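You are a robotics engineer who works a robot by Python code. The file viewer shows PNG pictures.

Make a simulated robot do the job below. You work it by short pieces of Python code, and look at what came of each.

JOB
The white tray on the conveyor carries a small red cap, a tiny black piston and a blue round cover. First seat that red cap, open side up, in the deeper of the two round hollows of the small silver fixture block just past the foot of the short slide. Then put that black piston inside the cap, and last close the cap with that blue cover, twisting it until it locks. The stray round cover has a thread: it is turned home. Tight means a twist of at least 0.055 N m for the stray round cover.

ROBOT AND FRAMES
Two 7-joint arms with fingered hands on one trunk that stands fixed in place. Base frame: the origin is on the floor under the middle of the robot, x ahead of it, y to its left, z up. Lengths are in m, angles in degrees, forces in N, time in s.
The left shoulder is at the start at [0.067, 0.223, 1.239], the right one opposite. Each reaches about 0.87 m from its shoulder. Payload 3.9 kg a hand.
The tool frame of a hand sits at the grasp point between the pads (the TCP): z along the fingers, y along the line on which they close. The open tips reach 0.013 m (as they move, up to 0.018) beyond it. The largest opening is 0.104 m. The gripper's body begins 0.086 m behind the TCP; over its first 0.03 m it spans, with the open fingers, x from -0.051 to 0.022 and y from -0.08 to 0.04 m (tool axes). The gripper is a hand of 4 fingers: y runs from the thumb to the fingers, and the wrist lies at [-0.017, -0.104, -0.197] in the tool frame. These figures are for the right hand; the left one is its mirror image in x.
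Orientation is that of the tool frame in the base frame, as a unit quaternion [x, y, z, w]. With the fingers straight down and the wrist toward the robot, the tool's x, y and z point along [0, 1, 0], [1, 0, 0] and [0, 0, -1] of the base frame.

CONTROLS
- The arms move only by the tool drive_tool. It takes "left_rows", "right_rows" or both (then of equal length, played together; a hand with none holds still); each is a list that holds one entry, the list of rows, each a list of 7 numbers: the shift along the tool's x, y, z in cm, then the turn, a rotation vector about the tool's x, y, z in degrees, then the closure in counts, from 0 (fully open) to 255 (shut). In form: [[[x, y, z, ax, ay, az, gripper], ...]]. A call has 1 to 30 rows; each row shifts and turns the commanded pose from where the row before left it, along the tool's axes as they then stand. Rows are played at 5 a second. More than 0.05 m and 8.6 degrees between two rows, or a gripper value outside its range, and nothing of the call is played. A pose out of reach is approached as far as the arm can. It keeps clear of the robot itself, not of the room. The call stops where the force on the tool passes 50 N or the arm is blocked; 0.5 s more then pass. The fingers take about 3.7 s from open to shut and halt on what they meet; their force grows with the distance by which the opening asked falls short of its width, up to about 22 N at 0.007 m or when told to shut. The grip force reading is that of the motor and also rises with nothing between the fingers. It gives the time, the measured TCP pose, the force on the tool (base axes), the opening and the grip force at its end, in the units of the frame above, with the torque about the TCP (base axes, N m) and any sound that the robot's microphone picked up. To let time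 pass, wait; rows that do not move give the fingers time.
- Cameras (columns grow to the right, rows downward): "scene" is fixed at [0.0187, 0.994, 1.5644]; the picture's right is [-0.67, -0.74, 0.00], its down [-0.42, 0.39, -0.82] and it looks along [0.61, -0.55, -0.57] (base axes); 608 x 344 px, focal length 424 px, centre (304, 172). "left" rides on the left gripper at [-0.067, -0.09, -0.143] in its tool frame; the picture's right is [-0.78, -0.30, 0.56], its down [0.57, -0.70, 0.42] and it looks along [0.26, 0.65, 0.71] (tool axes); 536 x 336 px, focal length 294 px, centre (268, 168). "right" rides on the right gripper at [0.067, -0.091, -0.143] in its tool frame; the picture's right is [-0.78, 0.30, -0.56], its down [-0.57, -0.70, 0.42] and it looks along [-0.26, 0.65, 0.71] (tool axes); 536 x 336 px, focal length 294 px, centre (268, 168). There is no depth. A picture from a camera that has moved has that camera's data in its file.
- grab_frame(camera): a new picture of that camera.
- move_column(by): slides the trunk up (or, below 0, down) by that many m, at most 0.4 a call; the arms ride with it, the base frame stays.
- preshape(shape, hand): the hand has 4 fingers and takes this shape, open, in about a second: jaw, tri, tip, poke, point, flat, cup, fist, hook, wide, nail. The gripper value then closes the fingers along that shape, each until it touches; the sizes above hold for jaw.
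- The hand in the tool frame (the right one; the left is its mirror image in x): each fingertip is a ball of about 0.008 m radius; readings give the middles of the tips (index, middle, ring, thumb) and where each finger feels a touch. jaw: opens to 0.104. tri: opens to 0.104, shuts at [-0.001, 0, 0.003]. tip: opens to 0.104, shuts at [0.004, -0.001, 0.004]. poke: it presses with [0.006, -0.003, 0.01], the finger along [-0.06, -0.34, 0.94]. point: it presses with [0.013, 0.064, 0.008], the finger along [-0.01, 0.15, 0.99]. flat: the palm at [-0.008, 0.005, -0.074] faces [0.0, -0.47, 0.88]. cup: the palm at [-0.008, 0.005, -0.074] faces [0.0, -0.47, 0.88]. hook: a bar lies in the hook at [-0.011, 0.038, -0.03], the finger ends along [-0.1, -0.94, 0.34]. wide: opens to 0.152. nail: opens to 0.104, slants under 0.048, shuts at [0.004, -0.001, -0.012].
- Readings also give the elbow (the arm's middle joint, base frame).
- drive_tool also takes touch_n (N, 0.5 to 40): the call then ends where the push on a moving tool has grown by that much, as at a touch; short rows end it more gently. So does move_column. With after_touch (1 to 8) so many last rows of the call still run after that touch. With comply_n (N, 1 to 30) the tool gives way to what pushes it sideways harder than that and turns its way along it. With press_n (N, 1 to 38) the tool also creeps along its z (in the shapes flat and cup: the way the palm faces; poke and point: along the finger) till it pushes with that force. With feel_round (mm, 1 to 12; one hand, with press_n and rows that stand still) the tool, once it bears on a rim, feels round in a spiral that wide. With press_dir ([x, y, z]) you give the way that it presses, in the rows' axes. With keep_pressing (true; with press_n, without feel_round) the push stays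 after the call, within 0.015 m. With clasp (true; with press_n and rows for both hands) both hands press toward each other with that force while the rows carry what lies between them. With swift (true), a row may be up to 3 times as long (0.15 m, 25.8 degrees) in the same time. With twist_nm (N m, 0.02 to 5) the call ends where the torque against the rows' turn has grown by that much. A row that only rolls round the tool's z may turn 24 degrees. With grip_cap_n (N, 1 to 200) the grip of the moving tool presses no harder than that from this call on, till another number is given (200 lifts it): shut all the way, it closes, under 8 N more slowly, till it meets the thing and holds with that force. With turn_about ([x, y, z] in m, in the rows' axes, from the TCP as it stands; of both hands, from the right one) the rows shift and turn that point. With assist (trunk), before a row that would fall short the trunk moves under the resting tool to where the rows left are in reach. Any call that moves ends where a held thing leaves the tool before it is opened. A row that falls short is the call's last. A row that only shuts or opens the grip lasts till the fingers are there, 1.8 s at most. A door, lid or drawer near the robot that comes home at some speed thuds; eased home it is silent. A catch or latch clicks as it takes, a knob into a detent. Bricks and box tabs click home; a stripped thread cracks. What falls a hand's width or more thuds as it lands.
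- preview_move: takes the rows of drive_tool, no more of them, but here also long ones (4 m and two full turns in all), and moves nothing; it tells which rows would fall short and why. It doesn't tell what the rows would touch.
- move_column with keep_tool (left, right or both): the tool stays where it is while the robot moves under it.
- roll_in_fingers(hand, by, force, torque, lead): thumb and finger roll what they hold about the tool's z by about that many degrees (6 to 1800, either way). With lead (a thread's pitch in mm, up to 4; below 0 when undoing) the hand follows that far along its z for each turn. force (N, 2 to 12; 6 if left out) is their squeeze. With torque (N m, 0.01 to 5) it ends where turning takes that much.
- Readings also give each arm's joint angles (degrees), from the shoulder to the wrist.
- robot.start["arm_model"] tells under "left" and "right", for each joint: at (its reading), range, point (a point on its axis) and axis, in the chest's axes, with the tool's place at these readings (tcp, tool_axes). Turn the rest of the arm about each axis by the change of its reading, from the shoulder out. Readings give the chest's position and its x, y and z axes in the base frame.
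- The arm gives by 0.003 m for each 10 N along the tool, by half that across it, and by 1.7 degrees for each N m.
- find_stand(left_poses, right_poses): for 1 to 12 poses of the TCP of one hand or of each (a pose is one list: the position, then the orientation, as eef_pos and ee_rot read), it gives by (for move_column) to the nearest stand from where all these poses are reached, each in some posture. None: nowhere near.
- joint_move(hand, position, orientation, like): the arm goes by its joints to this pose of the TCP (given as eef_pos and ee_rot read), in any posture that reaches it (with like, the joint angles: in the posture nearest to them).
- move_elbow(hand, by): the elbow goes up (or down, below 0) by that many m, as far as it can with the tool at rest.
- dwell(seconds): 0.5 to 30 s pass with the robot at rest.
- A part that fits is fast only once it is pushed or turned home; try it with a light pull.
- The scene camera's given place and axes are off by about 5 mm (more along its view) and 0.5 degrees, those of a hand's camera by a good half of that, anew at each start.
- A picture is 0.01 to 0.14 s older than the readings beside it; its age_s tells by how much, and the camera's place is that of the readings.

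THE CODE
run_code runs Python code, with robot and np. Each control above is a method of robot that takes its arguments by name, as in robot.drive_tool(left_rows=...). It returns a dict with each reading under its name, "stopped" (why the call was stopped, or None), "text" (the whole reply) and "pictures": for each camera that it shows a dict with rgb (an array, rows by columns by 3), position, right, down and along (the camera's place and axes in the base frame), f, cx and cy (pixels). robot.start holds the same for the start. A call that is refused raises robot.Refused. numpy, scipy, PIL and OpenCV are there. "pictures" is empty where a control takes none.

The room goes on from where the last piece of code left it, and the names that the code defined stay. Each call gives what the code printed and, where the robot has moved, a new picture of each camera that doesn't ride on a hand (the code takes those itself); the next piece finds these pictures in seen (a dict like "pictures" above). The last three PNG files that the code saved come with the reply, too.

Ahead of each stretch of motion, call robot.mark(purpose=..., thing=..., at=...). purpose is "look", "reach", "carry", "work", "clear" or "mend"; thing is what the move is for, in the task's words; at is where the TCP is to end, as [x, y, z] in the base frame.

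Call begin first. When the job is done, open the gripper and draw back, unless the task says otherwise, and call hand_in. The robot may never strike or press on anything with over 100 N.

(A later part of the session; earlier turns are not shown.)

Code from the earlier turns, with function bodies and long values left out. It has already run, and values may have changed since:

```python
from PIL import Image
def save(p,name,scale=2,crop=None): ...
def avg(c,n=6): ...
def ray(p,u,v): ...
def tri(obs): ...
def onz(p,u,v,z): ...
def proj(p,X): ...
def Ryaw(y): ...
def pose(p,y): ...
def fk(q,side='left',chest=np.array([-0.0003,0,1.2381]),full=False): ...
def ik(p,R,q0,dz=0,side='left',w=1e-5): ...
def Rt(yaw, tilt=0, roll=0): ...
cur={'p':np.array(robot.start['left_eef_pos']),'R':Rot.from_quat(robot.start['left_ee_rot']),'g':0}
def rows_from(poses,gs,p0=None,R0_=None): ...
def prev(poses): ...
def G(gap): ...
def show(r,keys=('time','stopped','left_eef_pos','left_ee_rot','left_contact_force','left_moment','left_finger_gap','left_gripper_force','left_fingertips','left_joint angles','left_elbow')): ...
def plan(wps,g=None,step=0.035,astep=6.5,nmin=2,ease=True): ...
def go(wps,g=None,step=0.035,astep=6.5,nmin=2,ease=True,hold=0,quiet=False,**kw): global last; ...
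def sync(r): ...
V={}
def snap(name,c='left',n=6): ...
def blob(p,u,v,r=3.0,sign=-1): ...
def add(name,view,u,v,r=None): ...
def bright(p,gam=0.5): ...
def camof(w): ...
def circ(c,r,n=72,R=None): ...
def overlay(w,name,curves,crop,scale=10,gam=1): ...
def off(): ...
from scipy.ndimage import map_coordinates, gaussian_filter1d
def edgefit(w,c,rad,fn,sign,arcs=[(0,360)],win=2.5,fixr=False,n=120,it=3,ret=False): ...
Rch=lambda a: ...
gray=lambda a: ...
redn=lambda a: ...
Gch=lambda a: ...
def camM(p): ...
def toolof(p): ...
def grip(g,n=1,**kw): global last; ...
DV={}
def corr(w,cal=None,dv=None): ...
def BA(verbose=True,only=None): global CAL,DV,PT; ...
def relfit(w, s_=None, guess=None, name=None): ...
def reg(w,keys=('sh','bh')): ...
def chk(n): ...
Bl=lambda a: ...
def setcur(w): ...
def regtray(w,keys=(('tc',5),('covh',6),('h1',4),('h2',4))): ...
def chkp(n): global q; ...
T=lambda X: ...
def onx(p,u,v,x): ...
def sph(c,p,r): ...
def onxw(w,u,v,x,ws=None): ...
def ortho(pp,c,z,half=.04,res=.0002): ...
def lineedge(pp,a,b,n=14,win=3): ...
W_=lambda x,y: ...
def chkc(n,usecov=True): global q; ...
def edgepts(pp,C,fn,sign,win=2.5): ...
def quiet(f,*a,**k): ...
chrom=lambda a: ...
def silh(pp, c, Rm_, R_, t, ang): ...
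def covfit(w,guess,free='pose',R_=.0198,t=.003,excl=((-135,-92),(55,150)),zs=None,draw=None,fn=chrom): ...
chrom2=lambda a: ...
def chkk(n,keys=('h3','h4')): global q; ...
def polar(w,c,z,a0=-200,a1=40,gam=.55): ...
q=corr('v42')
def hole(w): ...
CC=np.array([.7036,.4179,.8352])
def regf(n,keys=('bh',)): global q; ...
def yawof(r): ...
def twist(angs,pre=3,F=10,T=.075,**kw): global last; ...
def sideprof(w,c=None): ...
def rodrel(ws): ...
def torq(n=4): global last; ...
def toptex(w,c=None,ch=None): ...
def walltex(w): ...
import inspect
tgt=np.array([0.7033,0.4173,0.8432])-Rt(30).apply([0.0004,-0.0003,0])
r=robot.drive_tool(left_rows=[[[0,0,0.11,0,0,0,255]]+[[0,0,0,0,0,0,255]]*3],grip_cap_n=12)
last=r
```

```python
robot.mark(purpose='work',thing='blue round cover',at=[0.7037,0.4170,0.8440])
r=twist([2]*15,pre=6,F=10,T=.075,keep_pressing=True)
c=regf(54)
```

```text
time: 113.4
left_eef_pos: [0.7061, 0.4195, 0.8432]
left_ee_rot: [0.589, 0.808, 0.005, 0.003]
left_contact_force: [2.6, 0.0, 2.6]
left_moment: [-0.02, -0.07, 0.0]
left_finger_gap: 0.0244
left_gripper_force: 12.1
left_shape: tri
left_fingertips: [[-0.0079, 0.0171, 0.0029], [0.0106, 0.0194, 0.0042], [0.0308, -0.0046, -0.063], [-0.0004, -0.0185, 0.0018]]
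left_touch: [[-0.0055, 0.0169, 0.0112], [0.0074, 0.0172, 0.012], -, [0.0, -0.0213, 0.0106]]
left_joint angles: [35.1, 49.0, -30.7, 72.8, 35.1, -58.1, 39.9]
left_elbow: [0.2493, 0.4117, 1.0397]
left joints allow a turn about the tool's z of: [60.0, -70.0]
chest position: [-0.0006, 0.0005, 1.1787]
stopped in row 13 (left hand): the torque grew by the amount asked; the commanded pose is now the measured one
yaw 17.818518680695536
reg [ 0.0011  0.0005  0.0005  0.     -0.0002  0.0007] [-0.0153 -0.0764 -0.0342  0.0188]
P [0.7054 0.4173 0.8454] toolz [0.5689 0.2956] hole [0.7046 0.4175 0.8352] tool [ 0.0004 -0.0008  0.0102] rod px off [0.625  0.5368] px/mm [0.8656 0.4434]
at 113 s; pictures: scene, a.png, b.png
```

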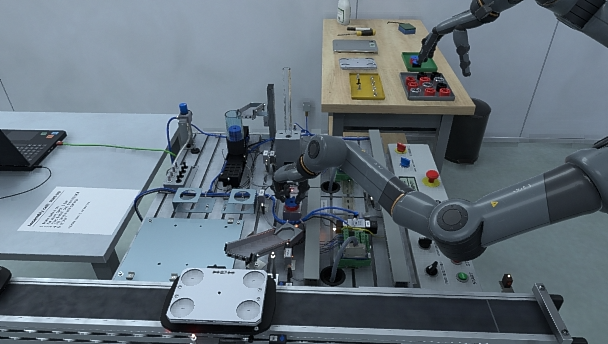

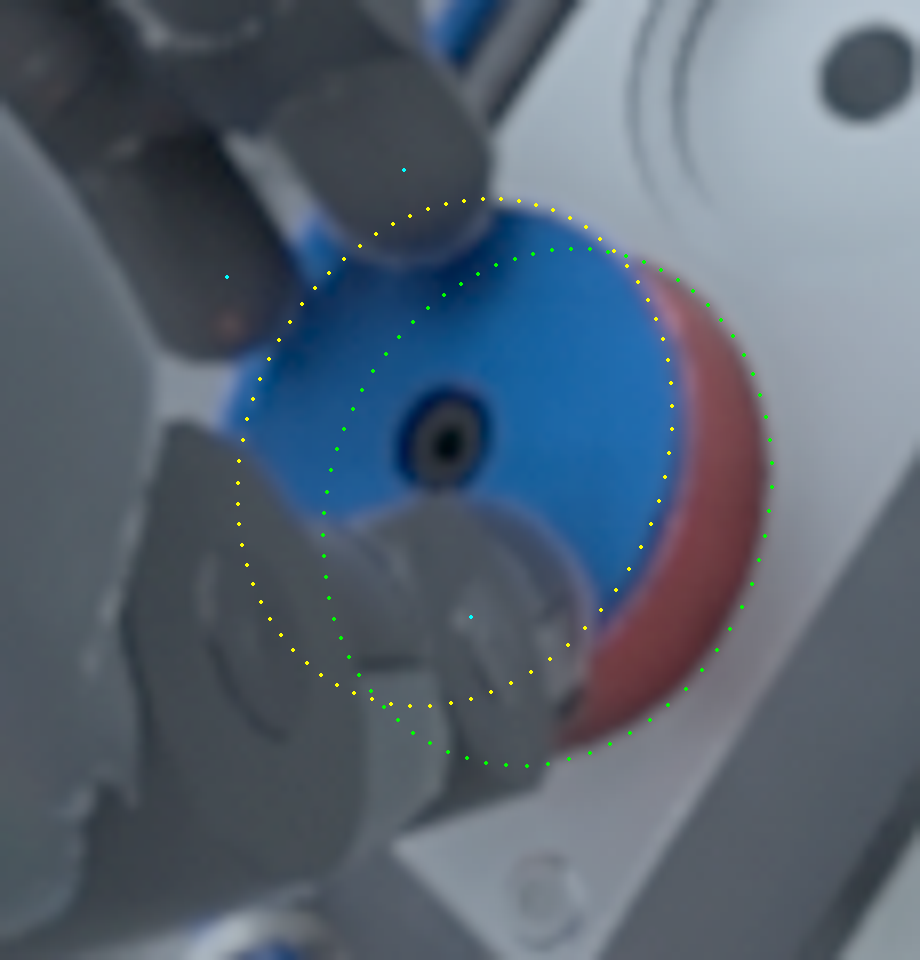

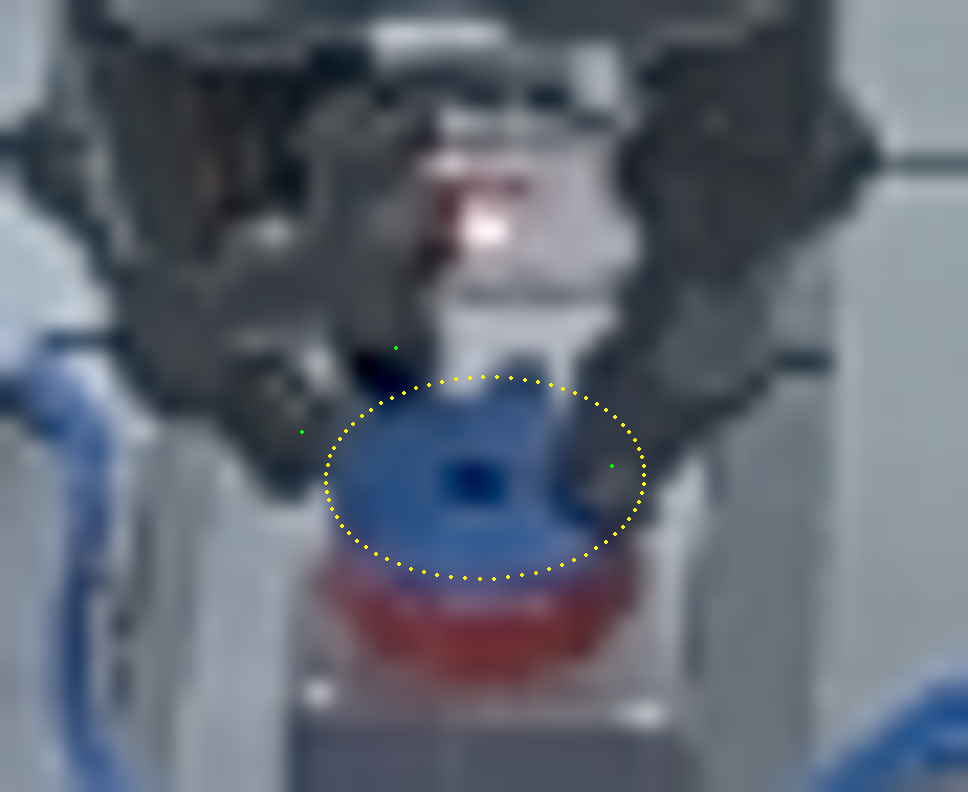

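```python
ims=[];names=[]
for n in range(42,55):
    w='v%d'%n
    if w in V:
        try:
            print(w, V[w]['tcp'], round(float(np.degrees(np.arctan2(*V[w]['R'].apply([0,1,0])[[1,0]]))),1), w in DV)
            ims.append(sideprof(w));names.append(w)
        except Exception as e: print(w,e)
rowsim=[np.concatenate(ims[i:i+5]+[np.zeros_like(ims[0])]*(5-len(ims[i:i+5])),1) for i in range(0,len(ims),5)]
Image.fromarray(np.concatenate(rowsim,0)).save('a.png');print(names)
```

```text
v42 [0.7033 0.4245 0.8433] 26.2 True
v42 R=B at [] R rise -2.35 R peak -6.65 B fall -8.4
v43 [0.7011 0.4225 0.8351] 41.6 True
v43 R=B at [1.7] R rise -0.8 R peak -5.25 B fall 3.5
v44 [0.7    0.4231 0.8327] 41.6 True
v44 R=B at [-5.15] R rise -9.15 R peak -10.45 B fall -2.55
v45 [0.7008 0.4227 0.8273] 41.6 True
v45 R=B at [-2.9] R rise -2.35 R peak -4.1 B fall -0.8
v46 [0.7009 0.4219 0.8277] 41.6 True
v46 R=B at [-2.45] R rise -2.05 R peak -3.8 B fall -0.3
v47 [0.7047 0.4204 0.855 ] 70.3 True
v47 R=B at [-2.4] R rise -1.85 R peak -3.9 B fall -0.1
v48 [0.7045 0.4201 0.8416] 70.2 True
v48 R=B at [-2.7] R rise -2.15 R peak -4.15 B fall -0.5
v49 [0.7034 0.4199 0.8404] 70.2 True
v49 R=B at [-2.75] R rise -2.2 R peak -4.3 B fall -0.5
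v50 [0.7049 0.4185 0.8368] 30.3 True
v50 R=B at [-2.7] R rise -1.95 R peak -3.8 B fall -0.15
v51 [0.7029 0.4179 0.8366] 30.2 True
v51 R=B at [-3.05] R rise -1.85 R peak -6.15 B fall 0.0
v52 [0.7041 0.4186 0.8441] 30.3 True
v52 R=B at [-2.65] R rise -1.95 R peak -3.75 B fall -0.2
v53 [0.7038 0.4173 0.8439] 30.2 True
v53 R=B at [-2.8] R rise -1.75 R peak -4.1 B fall 0.05
v54 [0.7061 0.4195 0.8432] 17.8 True
v54 R=B at [-2.85] R rise -1.95 R peak -4.05 B fall -0.15
['v42', 'v43', 'v44', 'v45', 'v46', 'v47', 'v48', 'v49', 'v50', 'v51', 'v52', 'v53', 'v54']
at 113 s; pictures: a.png
```

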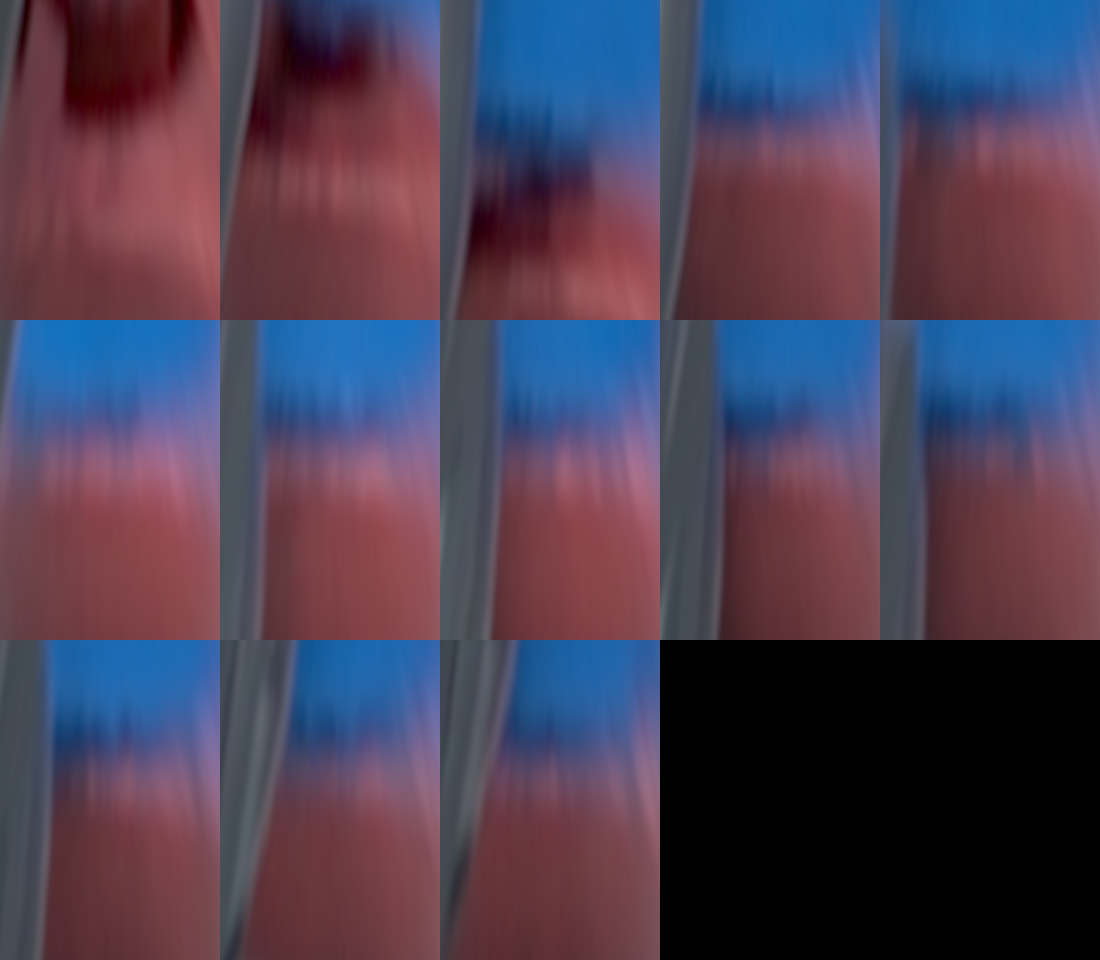

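```python
robot.mark(purpose='work',thing='blue round cover',at=[0.7050,0.4175,0.8495])
Rm=q['Rm'];d=Rm.T@np.array([-0.0003,0.0002,0.0042])*100/4
r=robot.drive_tool(left_rows=[[[float(d[0]),float(d[1]),float(d[2]),0,0,0,255]]*4+[[0,0,0,0,0,0,255]]*2]);last=r;sync(r);show(r)
snap('v55');snap('s55','scene')
u,v=proj(corr('v54'),c).astype(int)
save(bright(V['v54'],.55),'a.png',7,(u-55,v-55,u+70,v+70));save(bright(V['v55'],.55),'b.png',7,(u-55,v-55,u+70,v+70))
a=np.concatenate([bright(V[s],.6)['rgb'][180:216,270:314] for s in ('s54','s55')],1);Image.fromarray(a).resize((a.shape[1]*14,a.shape[0]*14),Image.BICUBIC).save('c.png')
```

```text
time: 114.6
left_eef_pos: [0.7053, 0.4198, 0.8477]
left_ee_rot: [0.59, 0.808, 0.005, 0.001]
left_contact_force: [-0.1, 0.0, -0.6]
left_mean force: [-0.02, 0.02, 0.04]
left_moment: [0.0, 0.01, 0.05]
left_finger_gap: 0.0246
left_gripper_force: 8.6
left_shape: tri
left_fingertips: [[-0.0079, 0.0171, 0.0029], [0.0106, 0.0194, 0.0042], [0.0305, -0.0053, -0.0638], [-0.0004, -0.0185, 0.0018]]
left_touch: [[-0.0048, 0.0176, 0.0103], [0.0067, 0.0171, 0.0119], -, [-0.001, -0.0214, 0.0116]]
left_joint angles: [35.2, 49.2, -30.5, 73.1, 35.3, -58.5, 39.8]
left_elbow: [0.2489, 0.4118, 1.0401]
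left joints allow a turn about the tool's z of: [60.0, -80.0]
chest position: [-0.0003, 0.0007, 1.1788]
at 115 s; pictures: scene, a.png, b.png, c.png
```

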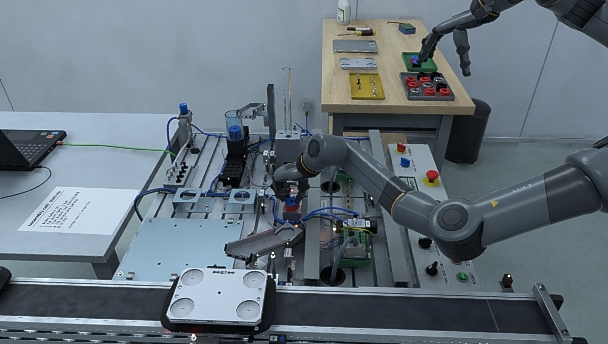

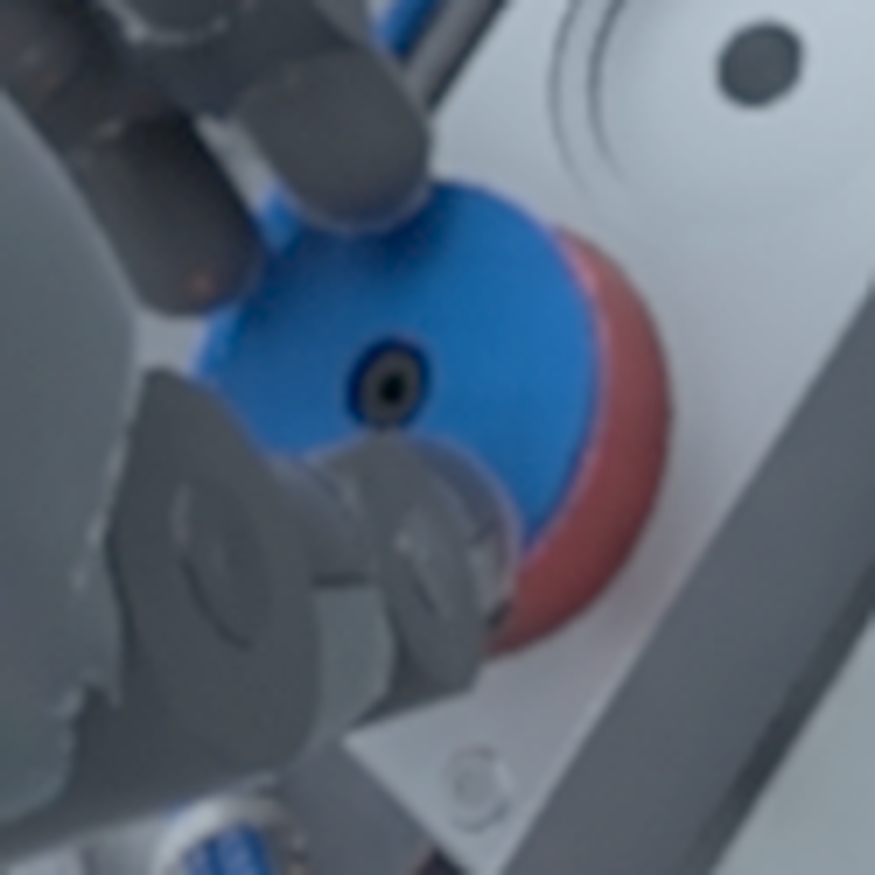

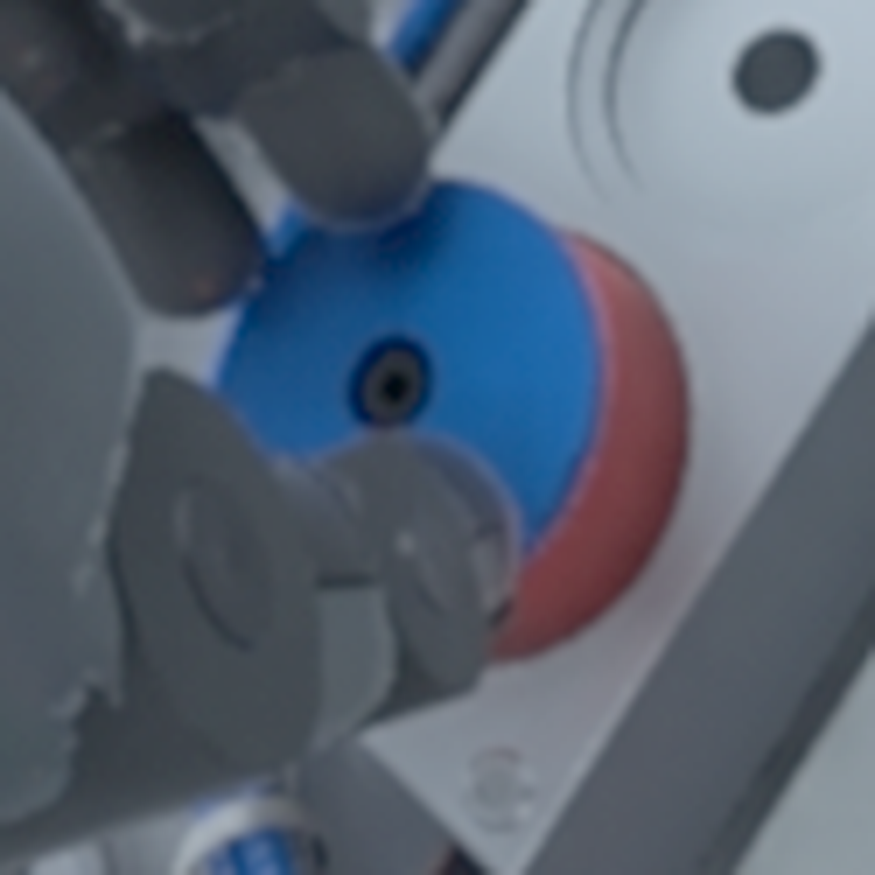

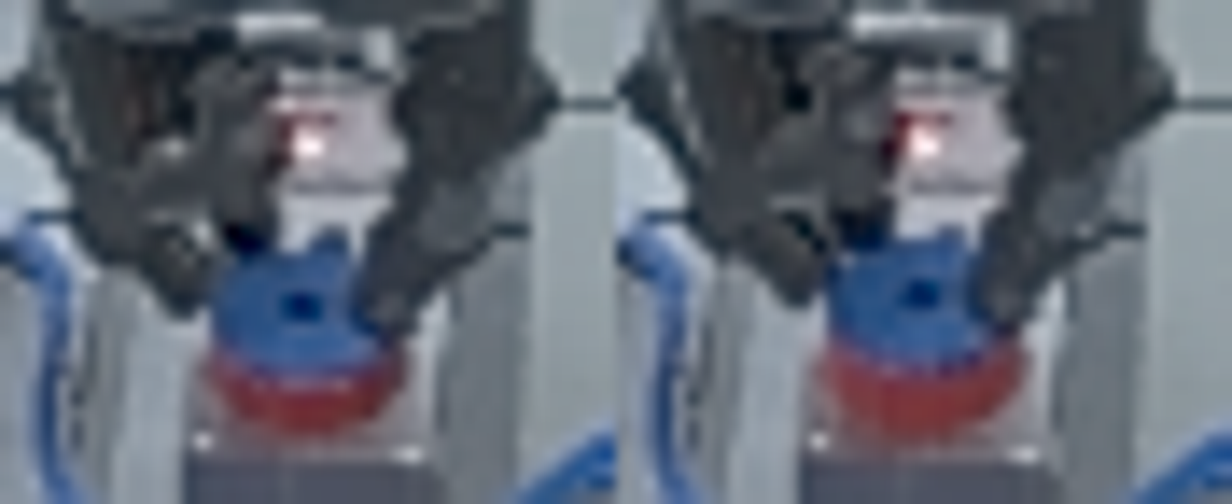

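```python
robot.mark(purpose='work',thing='blue round cover',at=[0.7070,0.4181,0.8450])
rows=[[0,0.01,0.11,0,0,0,255]]*4+[[0,0.07,0,0,0,0,255]]*3+[[0,0,0,0,0,0,255]]*3
r=robot.drive_tool(left_rows=[rows]);last=r;sync(r);show(r)
c=regf(56)
```

```text
time: 116.7
left_eef_pos: [0.7062, 0.4183, 0.8455]
left_ee_rot: [0.59, 0.808, 0.005, 0.001]
left_contact_force: [0.5, 0.5, 2.3]
left_mean force: [-0.52, 0.48, 2.39]
left_moment: [-0.01, 0.0, -0.01]
left_finger_gap: 0.0236
left_gripper_force: 12.2
left_shape: tri
left_fingertips: [[-0.0079, 0.0171, 0.0029], [0.011, 0.0194, 0.0044], [0.0305, -0.0053, -0.0638], [-0.0004, -0.0185, 0.0018]]
left_touch: [[-0.0054, 0.0171, 0.0103], [0.0063, 0.0164, 0.0122], -, [-0.0013, -0.0214, 0.0116]]
left_joint angles: [35.5, 48.7, -30.8, 72.2, 35.1, -58.1, 39.6]
left_elbow: [0.2522, 0.411, 1.0386]
left joints allow a turn about the tool's z of: [60.0, -80.0]
chest position: [-0.0009, 0.0005, 1.1788]
reg [-0.0001  0.0005 -0.0002  0.0001  0.      0.0006] [ 0.0238  0.0082 -0.0476  0.0144]
P [0.7068 0.4172 0.8454] toolz [0.482  0.2788] hole [0.7057 0.4173 0.8352] tool [ 0.0004 -0.0011  0.0102] rod px off [0.585  0.4872] px/mm [0.8654 0.4402]
at 117 s; pictures: scene, a.png, b.png
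```

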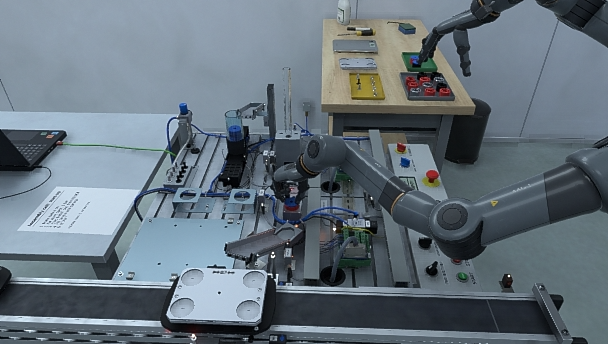

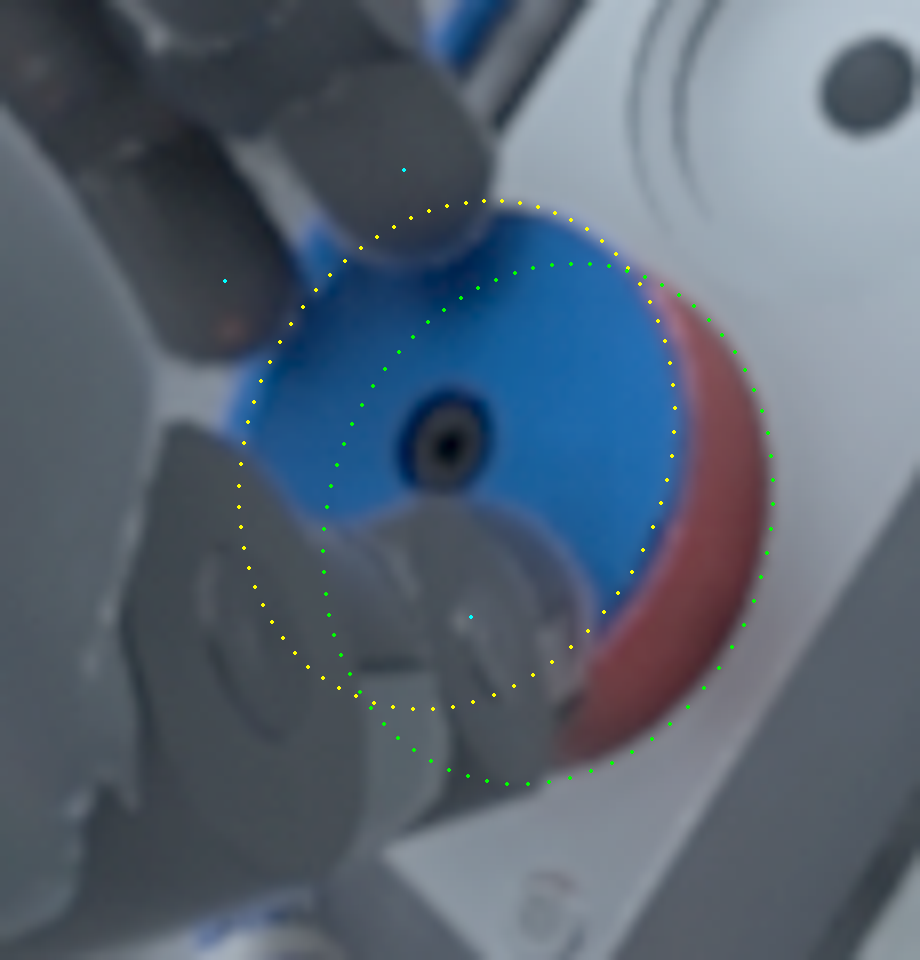

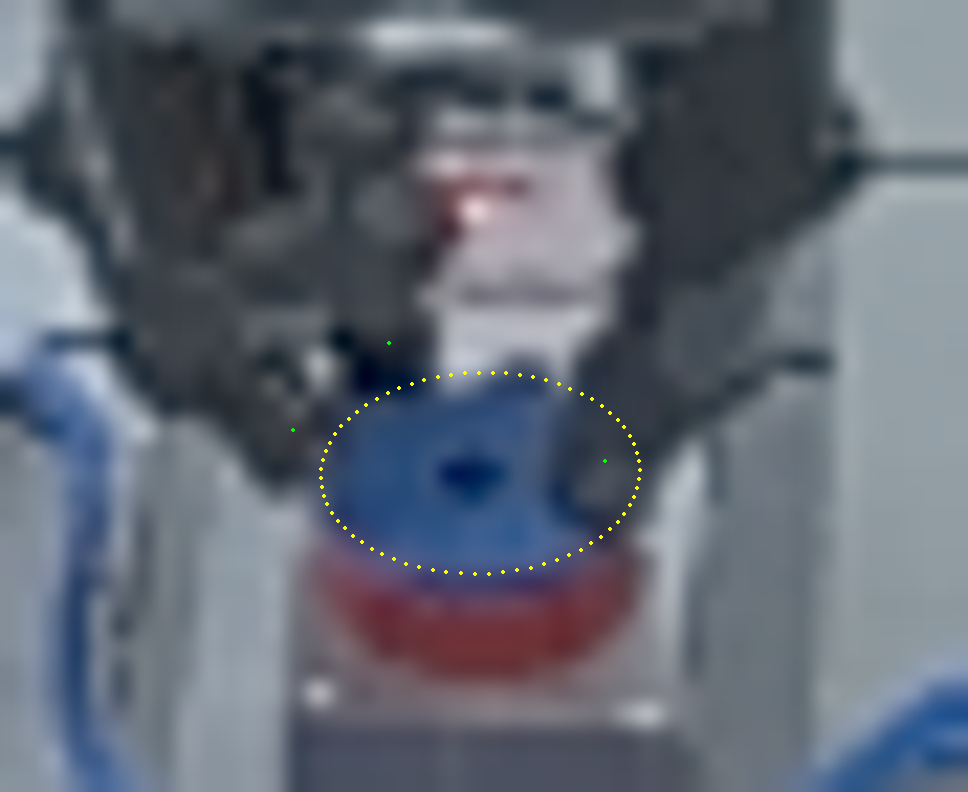

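```python
rows=[[0,0.07,0.01,0,0,0,255]]*3+[[0,0,0,0,0,0,255]]*3
r=robot.drive_tool(left_rows=[rows]);last=r;sync(r);show(r)
c=regf(57)
```

```text
time: 118.0
left_eef_pos: [0.7084, 0.4187, 0.8443]
left_ee_rot: [0.59, 0.807, 0.003, 0.0]
left_contact_force: [-3.8, 0.3, 3.6]
left_mean force: [-3.89, -0.51, 4.08]
left_moment: [-0.07, 0.12, -0.03]
left_finger_gap: 0.0233
left_gripper_force: 11.8
left_shape: tri
left_fingertips: [[-0.0074, 0.0155, 0.0031], [0.011, 0.0194, 0.0044], [0.0305, -0.0053, -0.0638], [-0.0004, -0.0202, 0.002]]
left_touch: [[-0.0054, 0.0165, 0.0107], [0.0071, 0.0154, 0.0122], -, [0.0004, -0.0218, 0.0122]]
left_joint angles: [36.1, 48.4, -30.9, 71.3, 35.5, -58.0, 39.1]
left_elbow: [0.2538, 0.4089, 1.04]
left joints allow a turn about the tool's z of: [60.0, -70.0]
chest position: [-0.0003, 0.0007, 1.1782]
reg [ 0.0005 -0.0008 -0.0001 -0.0003 -0.0003  0.0006] [ 0.088  -0.0245 -0.0547 -0.0176]
P [0.7078 0.4174 0.8456] toolz [0.3013 0.3798] hole [0.7059 0.4174 0.8352] tool [ 0.0006 -0.0019  0.0104] rod px off [0.7255 0.4749] px/mm [0.8675 0.4302]
at 118 s; pictures: scene, a.png, b.png
```

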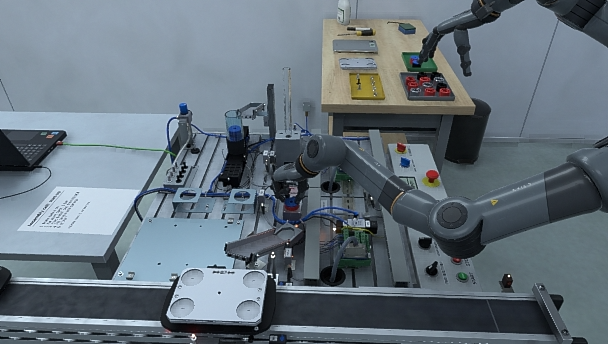

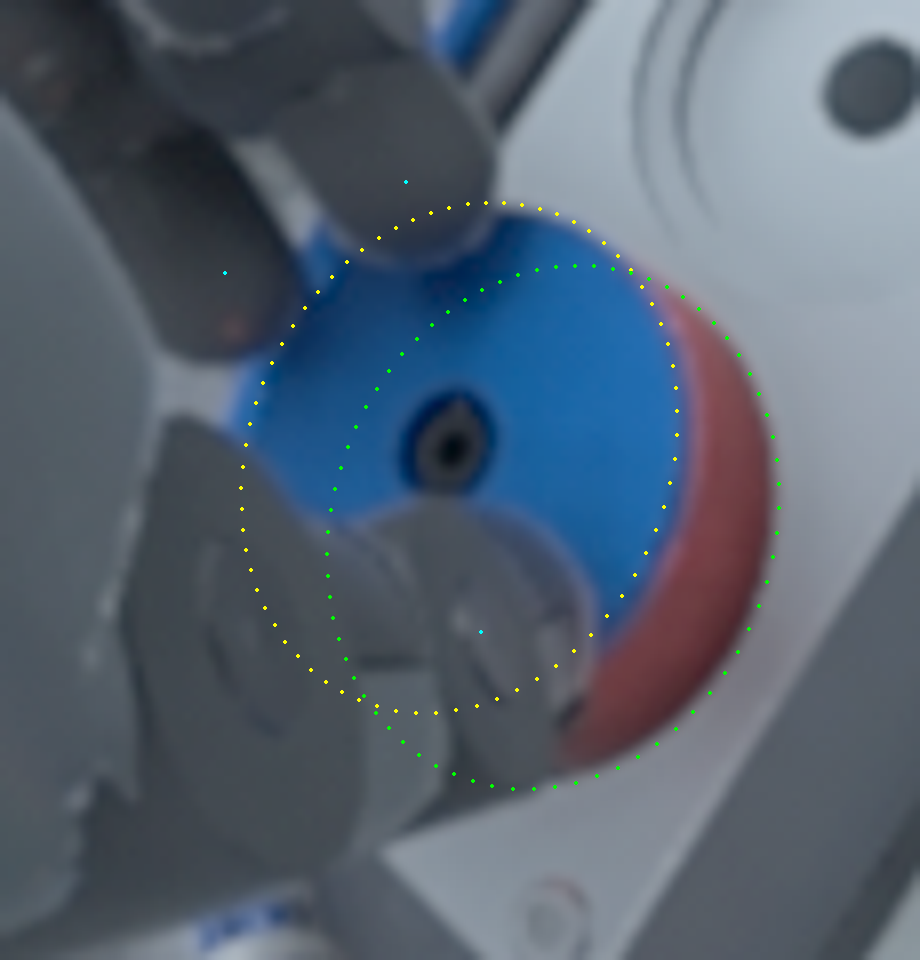

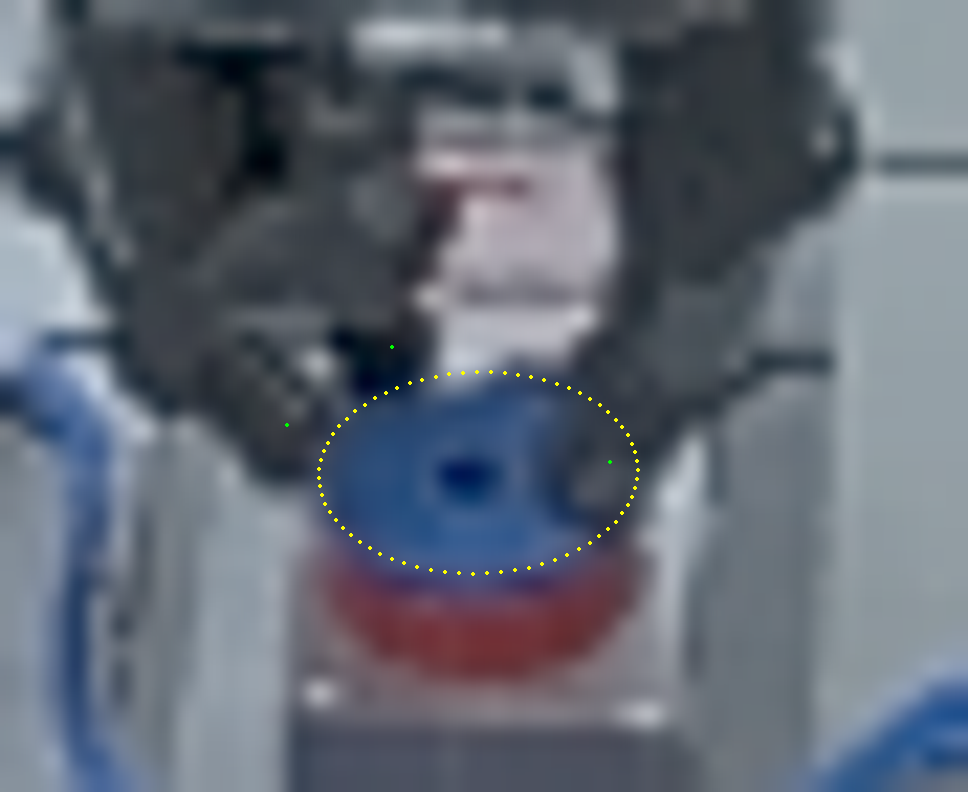

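```python
robot.mark(purpose='work',thing='blue round cover',at=[0.7082,0.4174,0.8455])
rows=[[0,0.04,0,0,0,2,255]]*3+[[0,0,0,0,0,2,255]]*7
r=robot.drive_tool(left_rows=[rows],turn_about=[.0006,-.0019,.010],twist_nm=0.10);last=r;sync(r);show(r);print(yawof(r))
if not r['stopped']: torq(4)
c=regf(58)
```

```text
time: 121.1
left_eef_pos: [0.7092, 0.4186, 0.8451]
left_ee_rot: [0.718, 0.696, 0.002, 0.0]
left_contact_force: [-4.1, 0.9, 4.2]
left_moment: [-0.01, 0.15, 0.01]
left_finger_gap: 0.023
left_gripper_force: 12.0
left_shape: tri
left_fingertips: [[-0.0084, 0.015, 0.003], [0.0118, 0.0183, 0.0035], [0.0305, -0.0053, -0.0638], [-0.0012, -0.0198, 0.0014]]
left_touch: [[-0.0028, 0.0161, 0.0113], [0.0073, 0.0145, 0.0113], -, [-0.0009, -0.0228, 0.0121]]
left_joint angles: [37.5, 51.0, -30.2, 68.4, 53.4, -52.4, 11.4]
left_elbow: [0.2534, 0.4165, 1.0531]
left joints allow a turn about the tool's z of: [40.0, -90.0]
chest position: [-0.0001, 0.0009, 1.1782]
-1.7829807866548897
121.6 [0.0, 0.13, 0.03] [-4.32, 0.11, 3.34] [0.7092, 0.4186, 0.8452] [[-0.0027, 0.0157, 0.0105], [0.0069, 0.015, 0.0111], None, [-0.0005, -0.0238, 0.013]] []
122.1 [-0.03, 0.1, 0.03] [-3.65, -0.18, 3.68] [0.7092, 0.4186, 0.8452] [[-0.0034, 0.0167, 0.0115], [0.0071, 0.0143, 0.011], None, [-0.0004, -0.0227, 0.0118]] []
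122.6 [-0.02, 0.13, 0.02] [-3.31, -0.17, 3.36] [0.7092, 0.4185, 0.8452] [[-0.0025, 0.0166, 0.0112], [0.0074, 0.0148, 0.0112], None, [-0.0004, -0.0239, 0.012]] []
123.1 [0.0, 0.11, 0.01] [-3.84, -0.33, 3.13] [0.7092, 0.4185, 0.8452] [[-0.004, 0.0165, 0.0109], [0.007, 0.0156, 0.0109], None, [-0.001, -0.0236, 0.0122]] []
[-0.0125  0.1175  0.0225]
reg [ 0.0003  0.      0.0007 -0.0006 -0.0008  0.0005] [ 0.0239  0.0263 -0.0715 -0.072 ]
P [0.7091 0.418  0.8448] toolz [0.3676 0.0201] hole [0.7057 0.418  0.8352] tool [-0.0001 -0.0035  0.0095] rod px off [0.6378 0.3498] px/mm [0.867  0.4321]
at 123 s; pictures: scene, a.png, b.png
```

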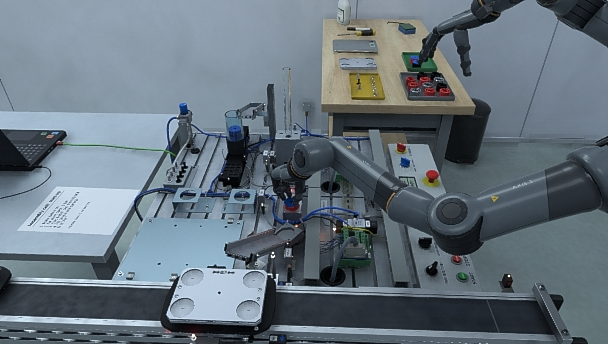

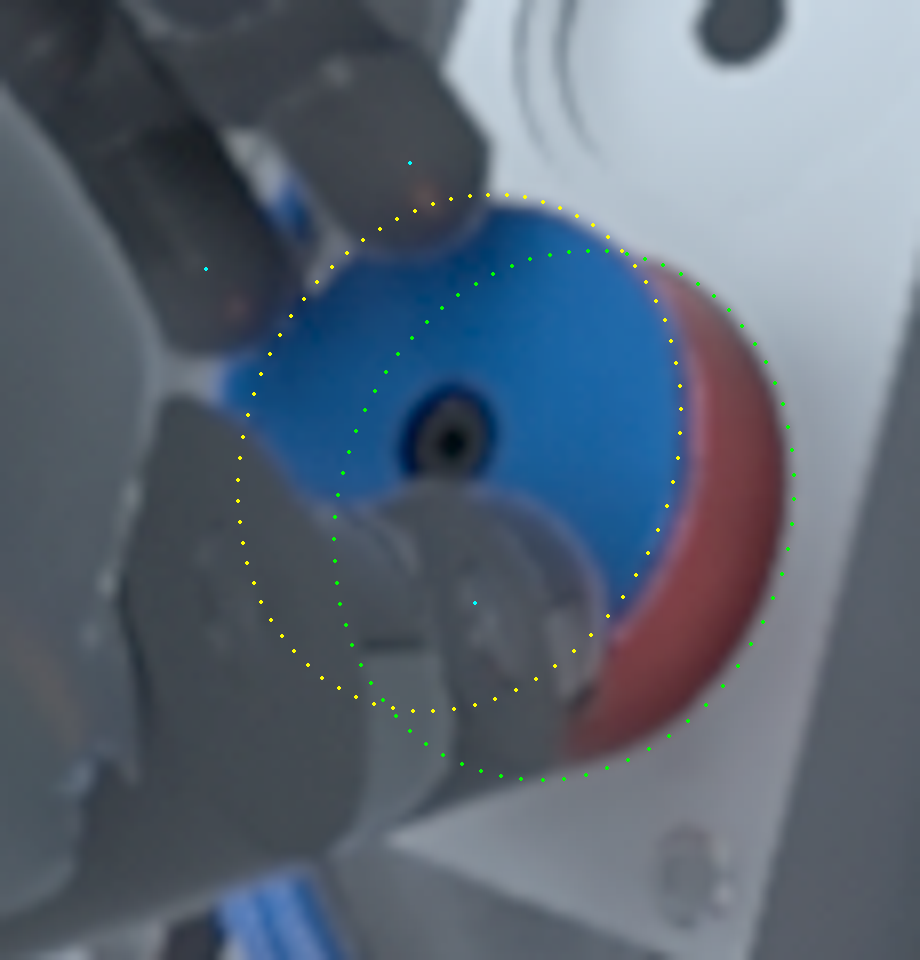

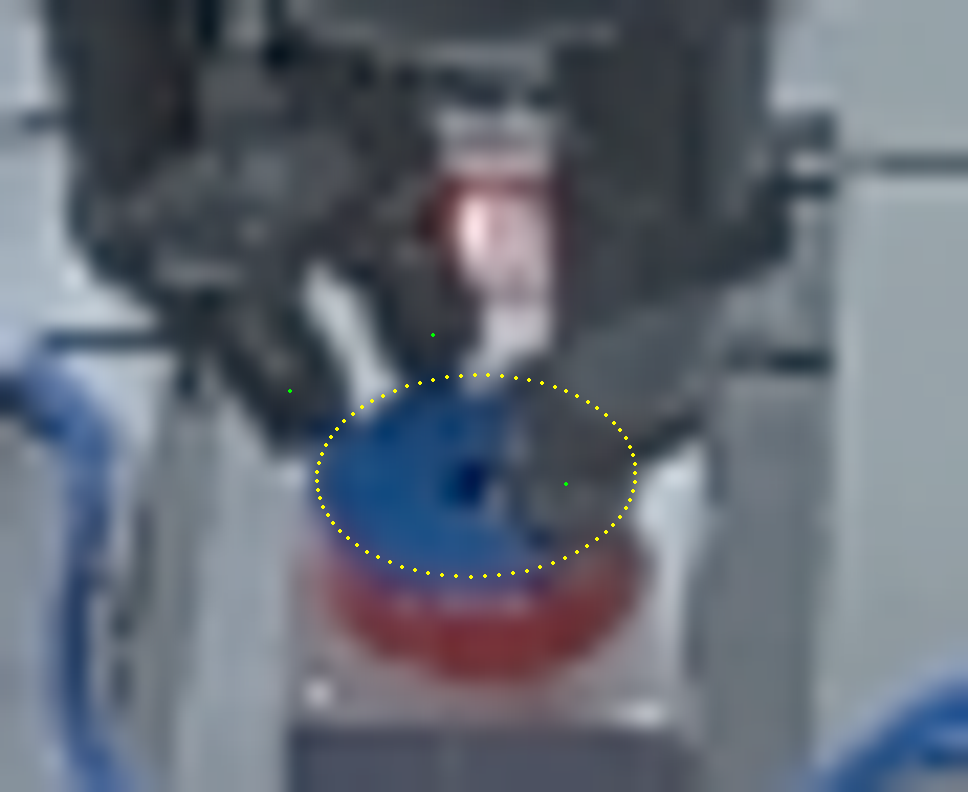

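```python
r=robot.preview_move(left_rows=[[[0,0,0,0,0,5,255]]*14])
print(r['text'])
r=robot.preview_move(left_rows=[[[0,0,0,0,0,-8,255]]*16])
print(r['text'])
```

```text
left hand would fall short: row 10, 11, 12, 13, 14 (row 10: the arm is stretched; short by 0.001 m and 4.0 degrees; no clear posture reaches the last pose from here; with assist the robot looks for a place from which the rows are in reach)
left fingertips at the last pose, as now bent (base frame): [[0.708, 0.403, 0.84], [0.727, 0.406, 0.84], [0.738, 0.433, 0.908], [0.704, 0.438, 0.841]]
left hand would fall short: row 13, 14, 15, 16 (row 13: the arm is stretched; short by 0.0 m and 6.0 degrees; no clear posture reaches the last pose from here; it does with the tool turned by [-5.0, -30.0, 0.0] degrees about the base axes; with assist the robot looks for a place from which the rows are in reach)
left fingertips at the last pose, as now bent (base frame): [[0.709, 0.436, 0.84], [0.692, 0.428, 0.84], [0.689, 0.397, 0.907], [0.724, 0.404, 0.841]]
at 123 s; pictures: scene
```

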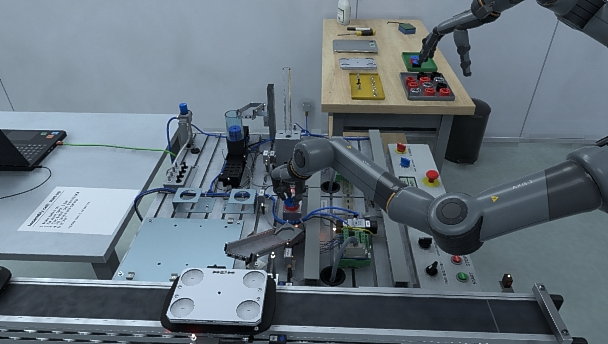

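```python
robot.mark(purpose='work',thing='blue round cover',at=[0.7092,0.4162,0.8450])
rows=[[0,0.03,0,0,0,3,255]]*3+[[0,0,0,0,0,3,255]]*8
r=robot.drive_tool(left_rows=[rows],turn_about=[0.0,-.003,.010],twist_nm=0.04);last=r;sync(r);show(r);print(yawof(r))
if not r['stopped']: torq(3)
c=regf(59)
```

```text
time: 126.4
left_eef_pos: [0.7099, 0.4177, 0.8449]
left_ee_rot: [0.886, 0.463, 0.002, -0.001]
left_contact_force: [-4.7, -0.8, 3.7]
left_moment: [0.04, 0.16, 0.1]
left_finger_gap: 0.023
left_gripper_force: 11.9
left_shape: tri
left_fingertips: [[-0.0084, 0.015, 0.003], [0.0108, 0.0165, 0.0029], [0.0305, -0.0053, -0.0638], [-0.0018, -0.0214, 0.003]]
left_touch: [[-0.0041, 0.0157, 0.0106], [0.007, 0.0137, 0.0105], -, [0.0013, -0.023, 0.0118]]
left_joint angles: [49.2, 46.9, -27.2, 46.2, 81.4, -61.8, -44.7]
left_elbow: [0.2997, 0.3898, 1.0818]
left joints allow a turn about the tool's z of: [0.0, -120.0]
chest position: [-0.0002, 0.0005, 1.1782]
-34.81927118575108
126.9 [0.07, 0.14, 0.08] [-5.02, 0.0, 4.05] [0.7099, 0.4177, 0.845] [[-0.0032, 0.0151, 0.0114], [0.0075, 0.0141, 0.0109], None, [0.0012, -0.0226, 0.0127]] []
127.4 [0.06, 0.13, 0.04] [-5.28, -0.35, 3.82] [0.7099, 0.4176, 0.845] [[-0.0039, 0.0144, 0.0109], [0.0078, 0.0141, 0.0112], None, [0.0011, -0.022, 0.0119]] []
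127.9 [0.05, 0.15, 0.04] [-5.37, -0.06, 3.88] [0.7099, 0.4176, 0.845] [[-0.0037, 0.0153, 0.0109], [0.0066, 0.0131, 0.0107], None, [-0.0002, -0.0215, 0.0114]] []
[0.06   0.14   0.0533]
reg [-0.0004  0.0001 -0.0001 -0.0003 -0.0004  0.0004] [ 0.0873  0.0237 -0.0944 -0.0162]
P [0.7091 0.4169 0.8448] toolz [0.2156 0.0571] hole [0.7056 0.4184 0.8352] tool [-0.0008 -0.0038  0.0096] rod px off [0.7593 0.3346] px/mm [0.8652 0.4258]
at 128 s; pictures: scene, a.png, b.png
```

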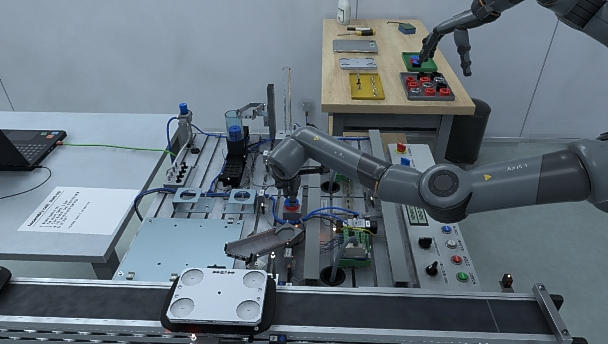

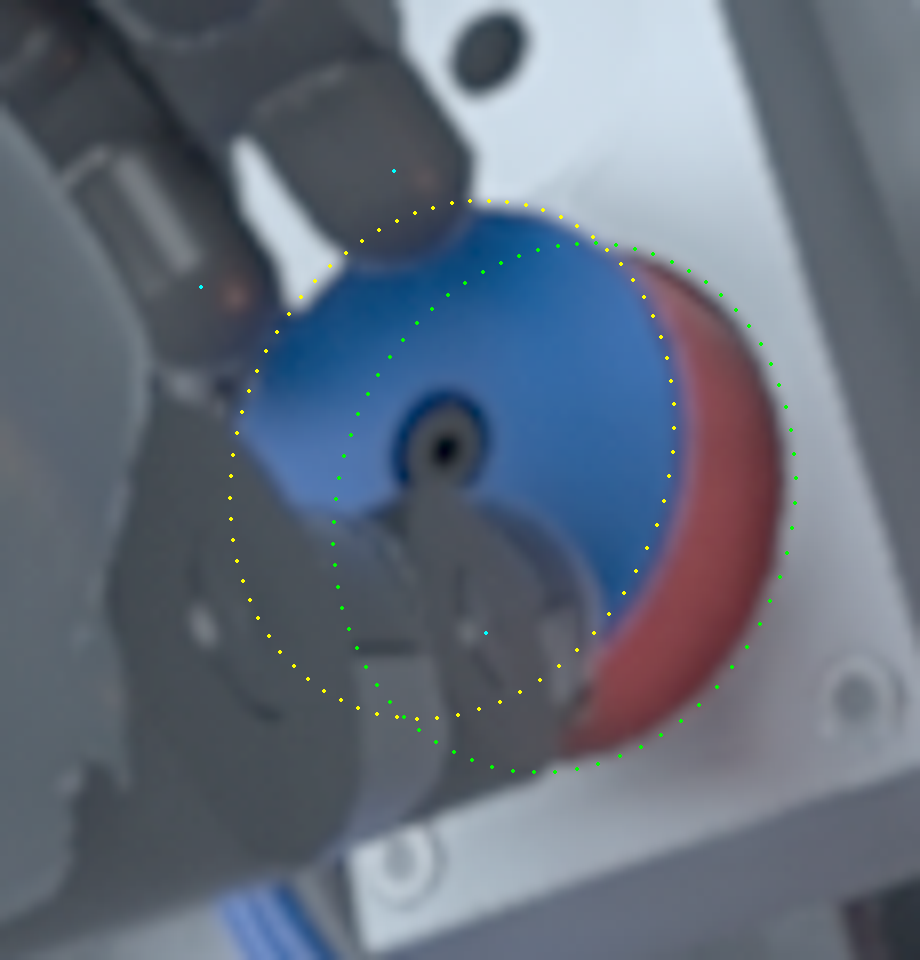

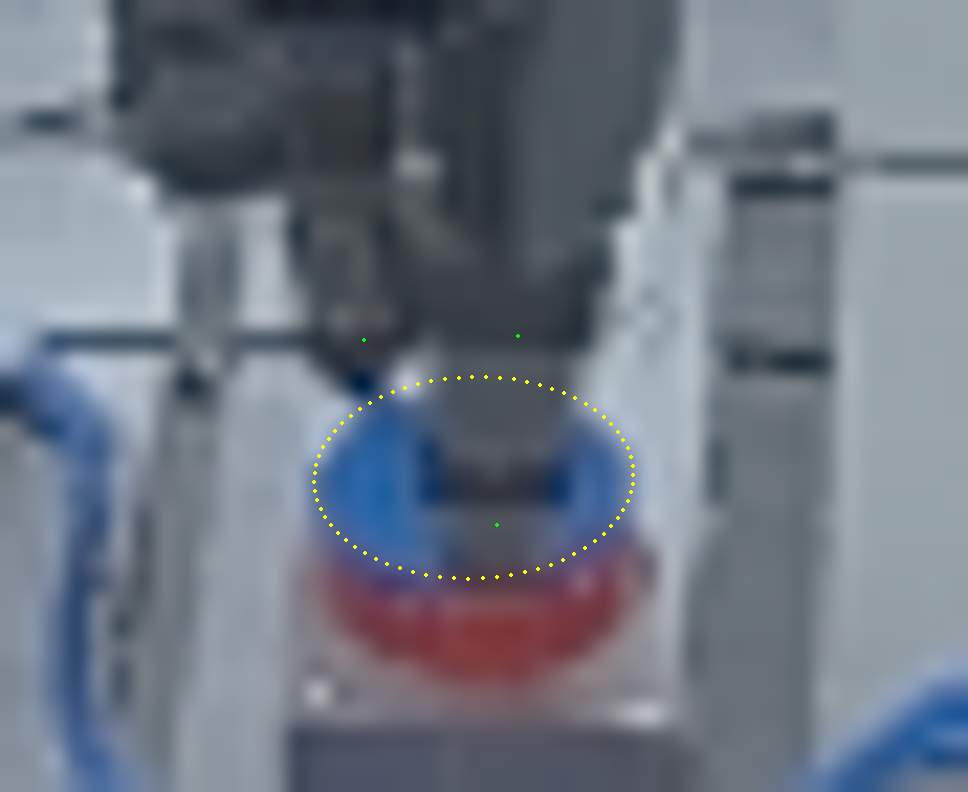

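```python
def rect(w,c,half=.007,res=.00005,frame='tool'):
    pp=corr(w);g=np.arange(-half,half,res);X,Y=np.meshgrid(g,g)
    if frame=='tool':
        ey=pp['Rm'][:,1].copy();ey[2]=0;ey/=np.linalg.norm(ey)
    else: ey=np.array([1.,0,0])
    ex=np.array([ey[1],-ey[0],0])
    P=c+X.ravel()[:,None]*ex-Y.ravel()[:,None]*ey;uv=proj(pp,P)
    return np.stack([map_coordinates(pp['rgb'][...,k].astype(float),[uv[:,1]-.5,uv[:,0]-.5],order=3) for k in range(3)],-1).reshape(*X.shape,3)
ims=[];CH={}
for n in range(47,60):
    w='v%d'%n
    c0=CC.copy()
    if n==55: continue
    if n>=56: c0=np.array([0.7057,0.4178,CC[2]])
    c,rad,uv=quiet(edgefit,w,c0,.0043,lambda a:a[...,2],1,win=3.5);CH[w]=c
    hb=blob(V[w],uv[0]+1,uv[1]+.5,2.8)
    im=rect(w,c);im=np.clip(255*(np.clip(im,0,255)/130)**.6,0,255).astype(np.uint8);im[140,:]=[255,255,0];im[:,140]=[255,255,0];ims.append(im)
    print(w,c,round(rad*1000,2),(np.array(hb)-uv).round(2))
rowsim=[np.concatenate(ims[i:i+4],1) for i in range(0,12,4)]
Image.fromarray(np.concatenate(rowsim,0)).save('a.png')
# cap side unwrapped in base azimuth
S=[]
for w in ['v52','v53','v54','v56','v57','v58','v59']:
    pp=corr(w);c=CH[w];A,Z=np.meshgrid(np.radians(np.arange(-240,-10,.2)),np.arange(-.002,-.015,-.0001))
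    X=np.c_[c[0]+.02*np.cos(A).ravel(),c[1]+.02*np.sin(A).ravel(),c[2]+Z.ravel()];uv=proj(pp,X)
    im=np.stack([map_coordinates(pp['rgb'][...,k].astype(float),[uv[:,1]-.5,uv[:,0]-.5],order=3) for k in range(3)],-1).reshape(*A.shape,3)
    g=im.mean(2);hp=g-gaussian_filter1d(g,30,axis=1);S.append(np.clip(128+hp*40,0,255)*(im[...,0]>1.5*im[...,2]))
Image.fromarray(np.concatenate(S,0).astype(np.uint8)).save('b.png')
```

```text
v47 [0.7034 0.4178 0.8352] 4.31 [0.87 1.12]
v48 [0.7034 0.4179 0.8352] 4.34 [0.79 1.1 ]
v49 [0.7034 0.4184 0.8352] 4.36 [0.85 1.4 ]
v50 [0.7038 0.4177 0.8352] 4.35 [1.02 0.75]
v51 [0.7032 0.4171 0.8352] 4.32 [0.8  0.85]
v52 [0.7033 0.4174 0.8352] 4.33 [0.97 0.81]
v53 [0.7032 0.4169 0.8352] 4.31 [0.58 0.53]
v54 [0.7046 0.4175 0.8352] 4.35 [0.63 0.54]
v56 [0.7057 0.4173 0.8352] 4.34 [0.58 0.47]
v57 [0.7059 0.4174 0.8352] 4.34 [0.72 0.47]
v58 [0.7057 0.418  0.8352] 4.34 [0.64 0.36]
v59 [0.7056 0.4184 0.8352] 4.42 [0.76 0.32]
at 128 s; pictures: a.png, b.png
```

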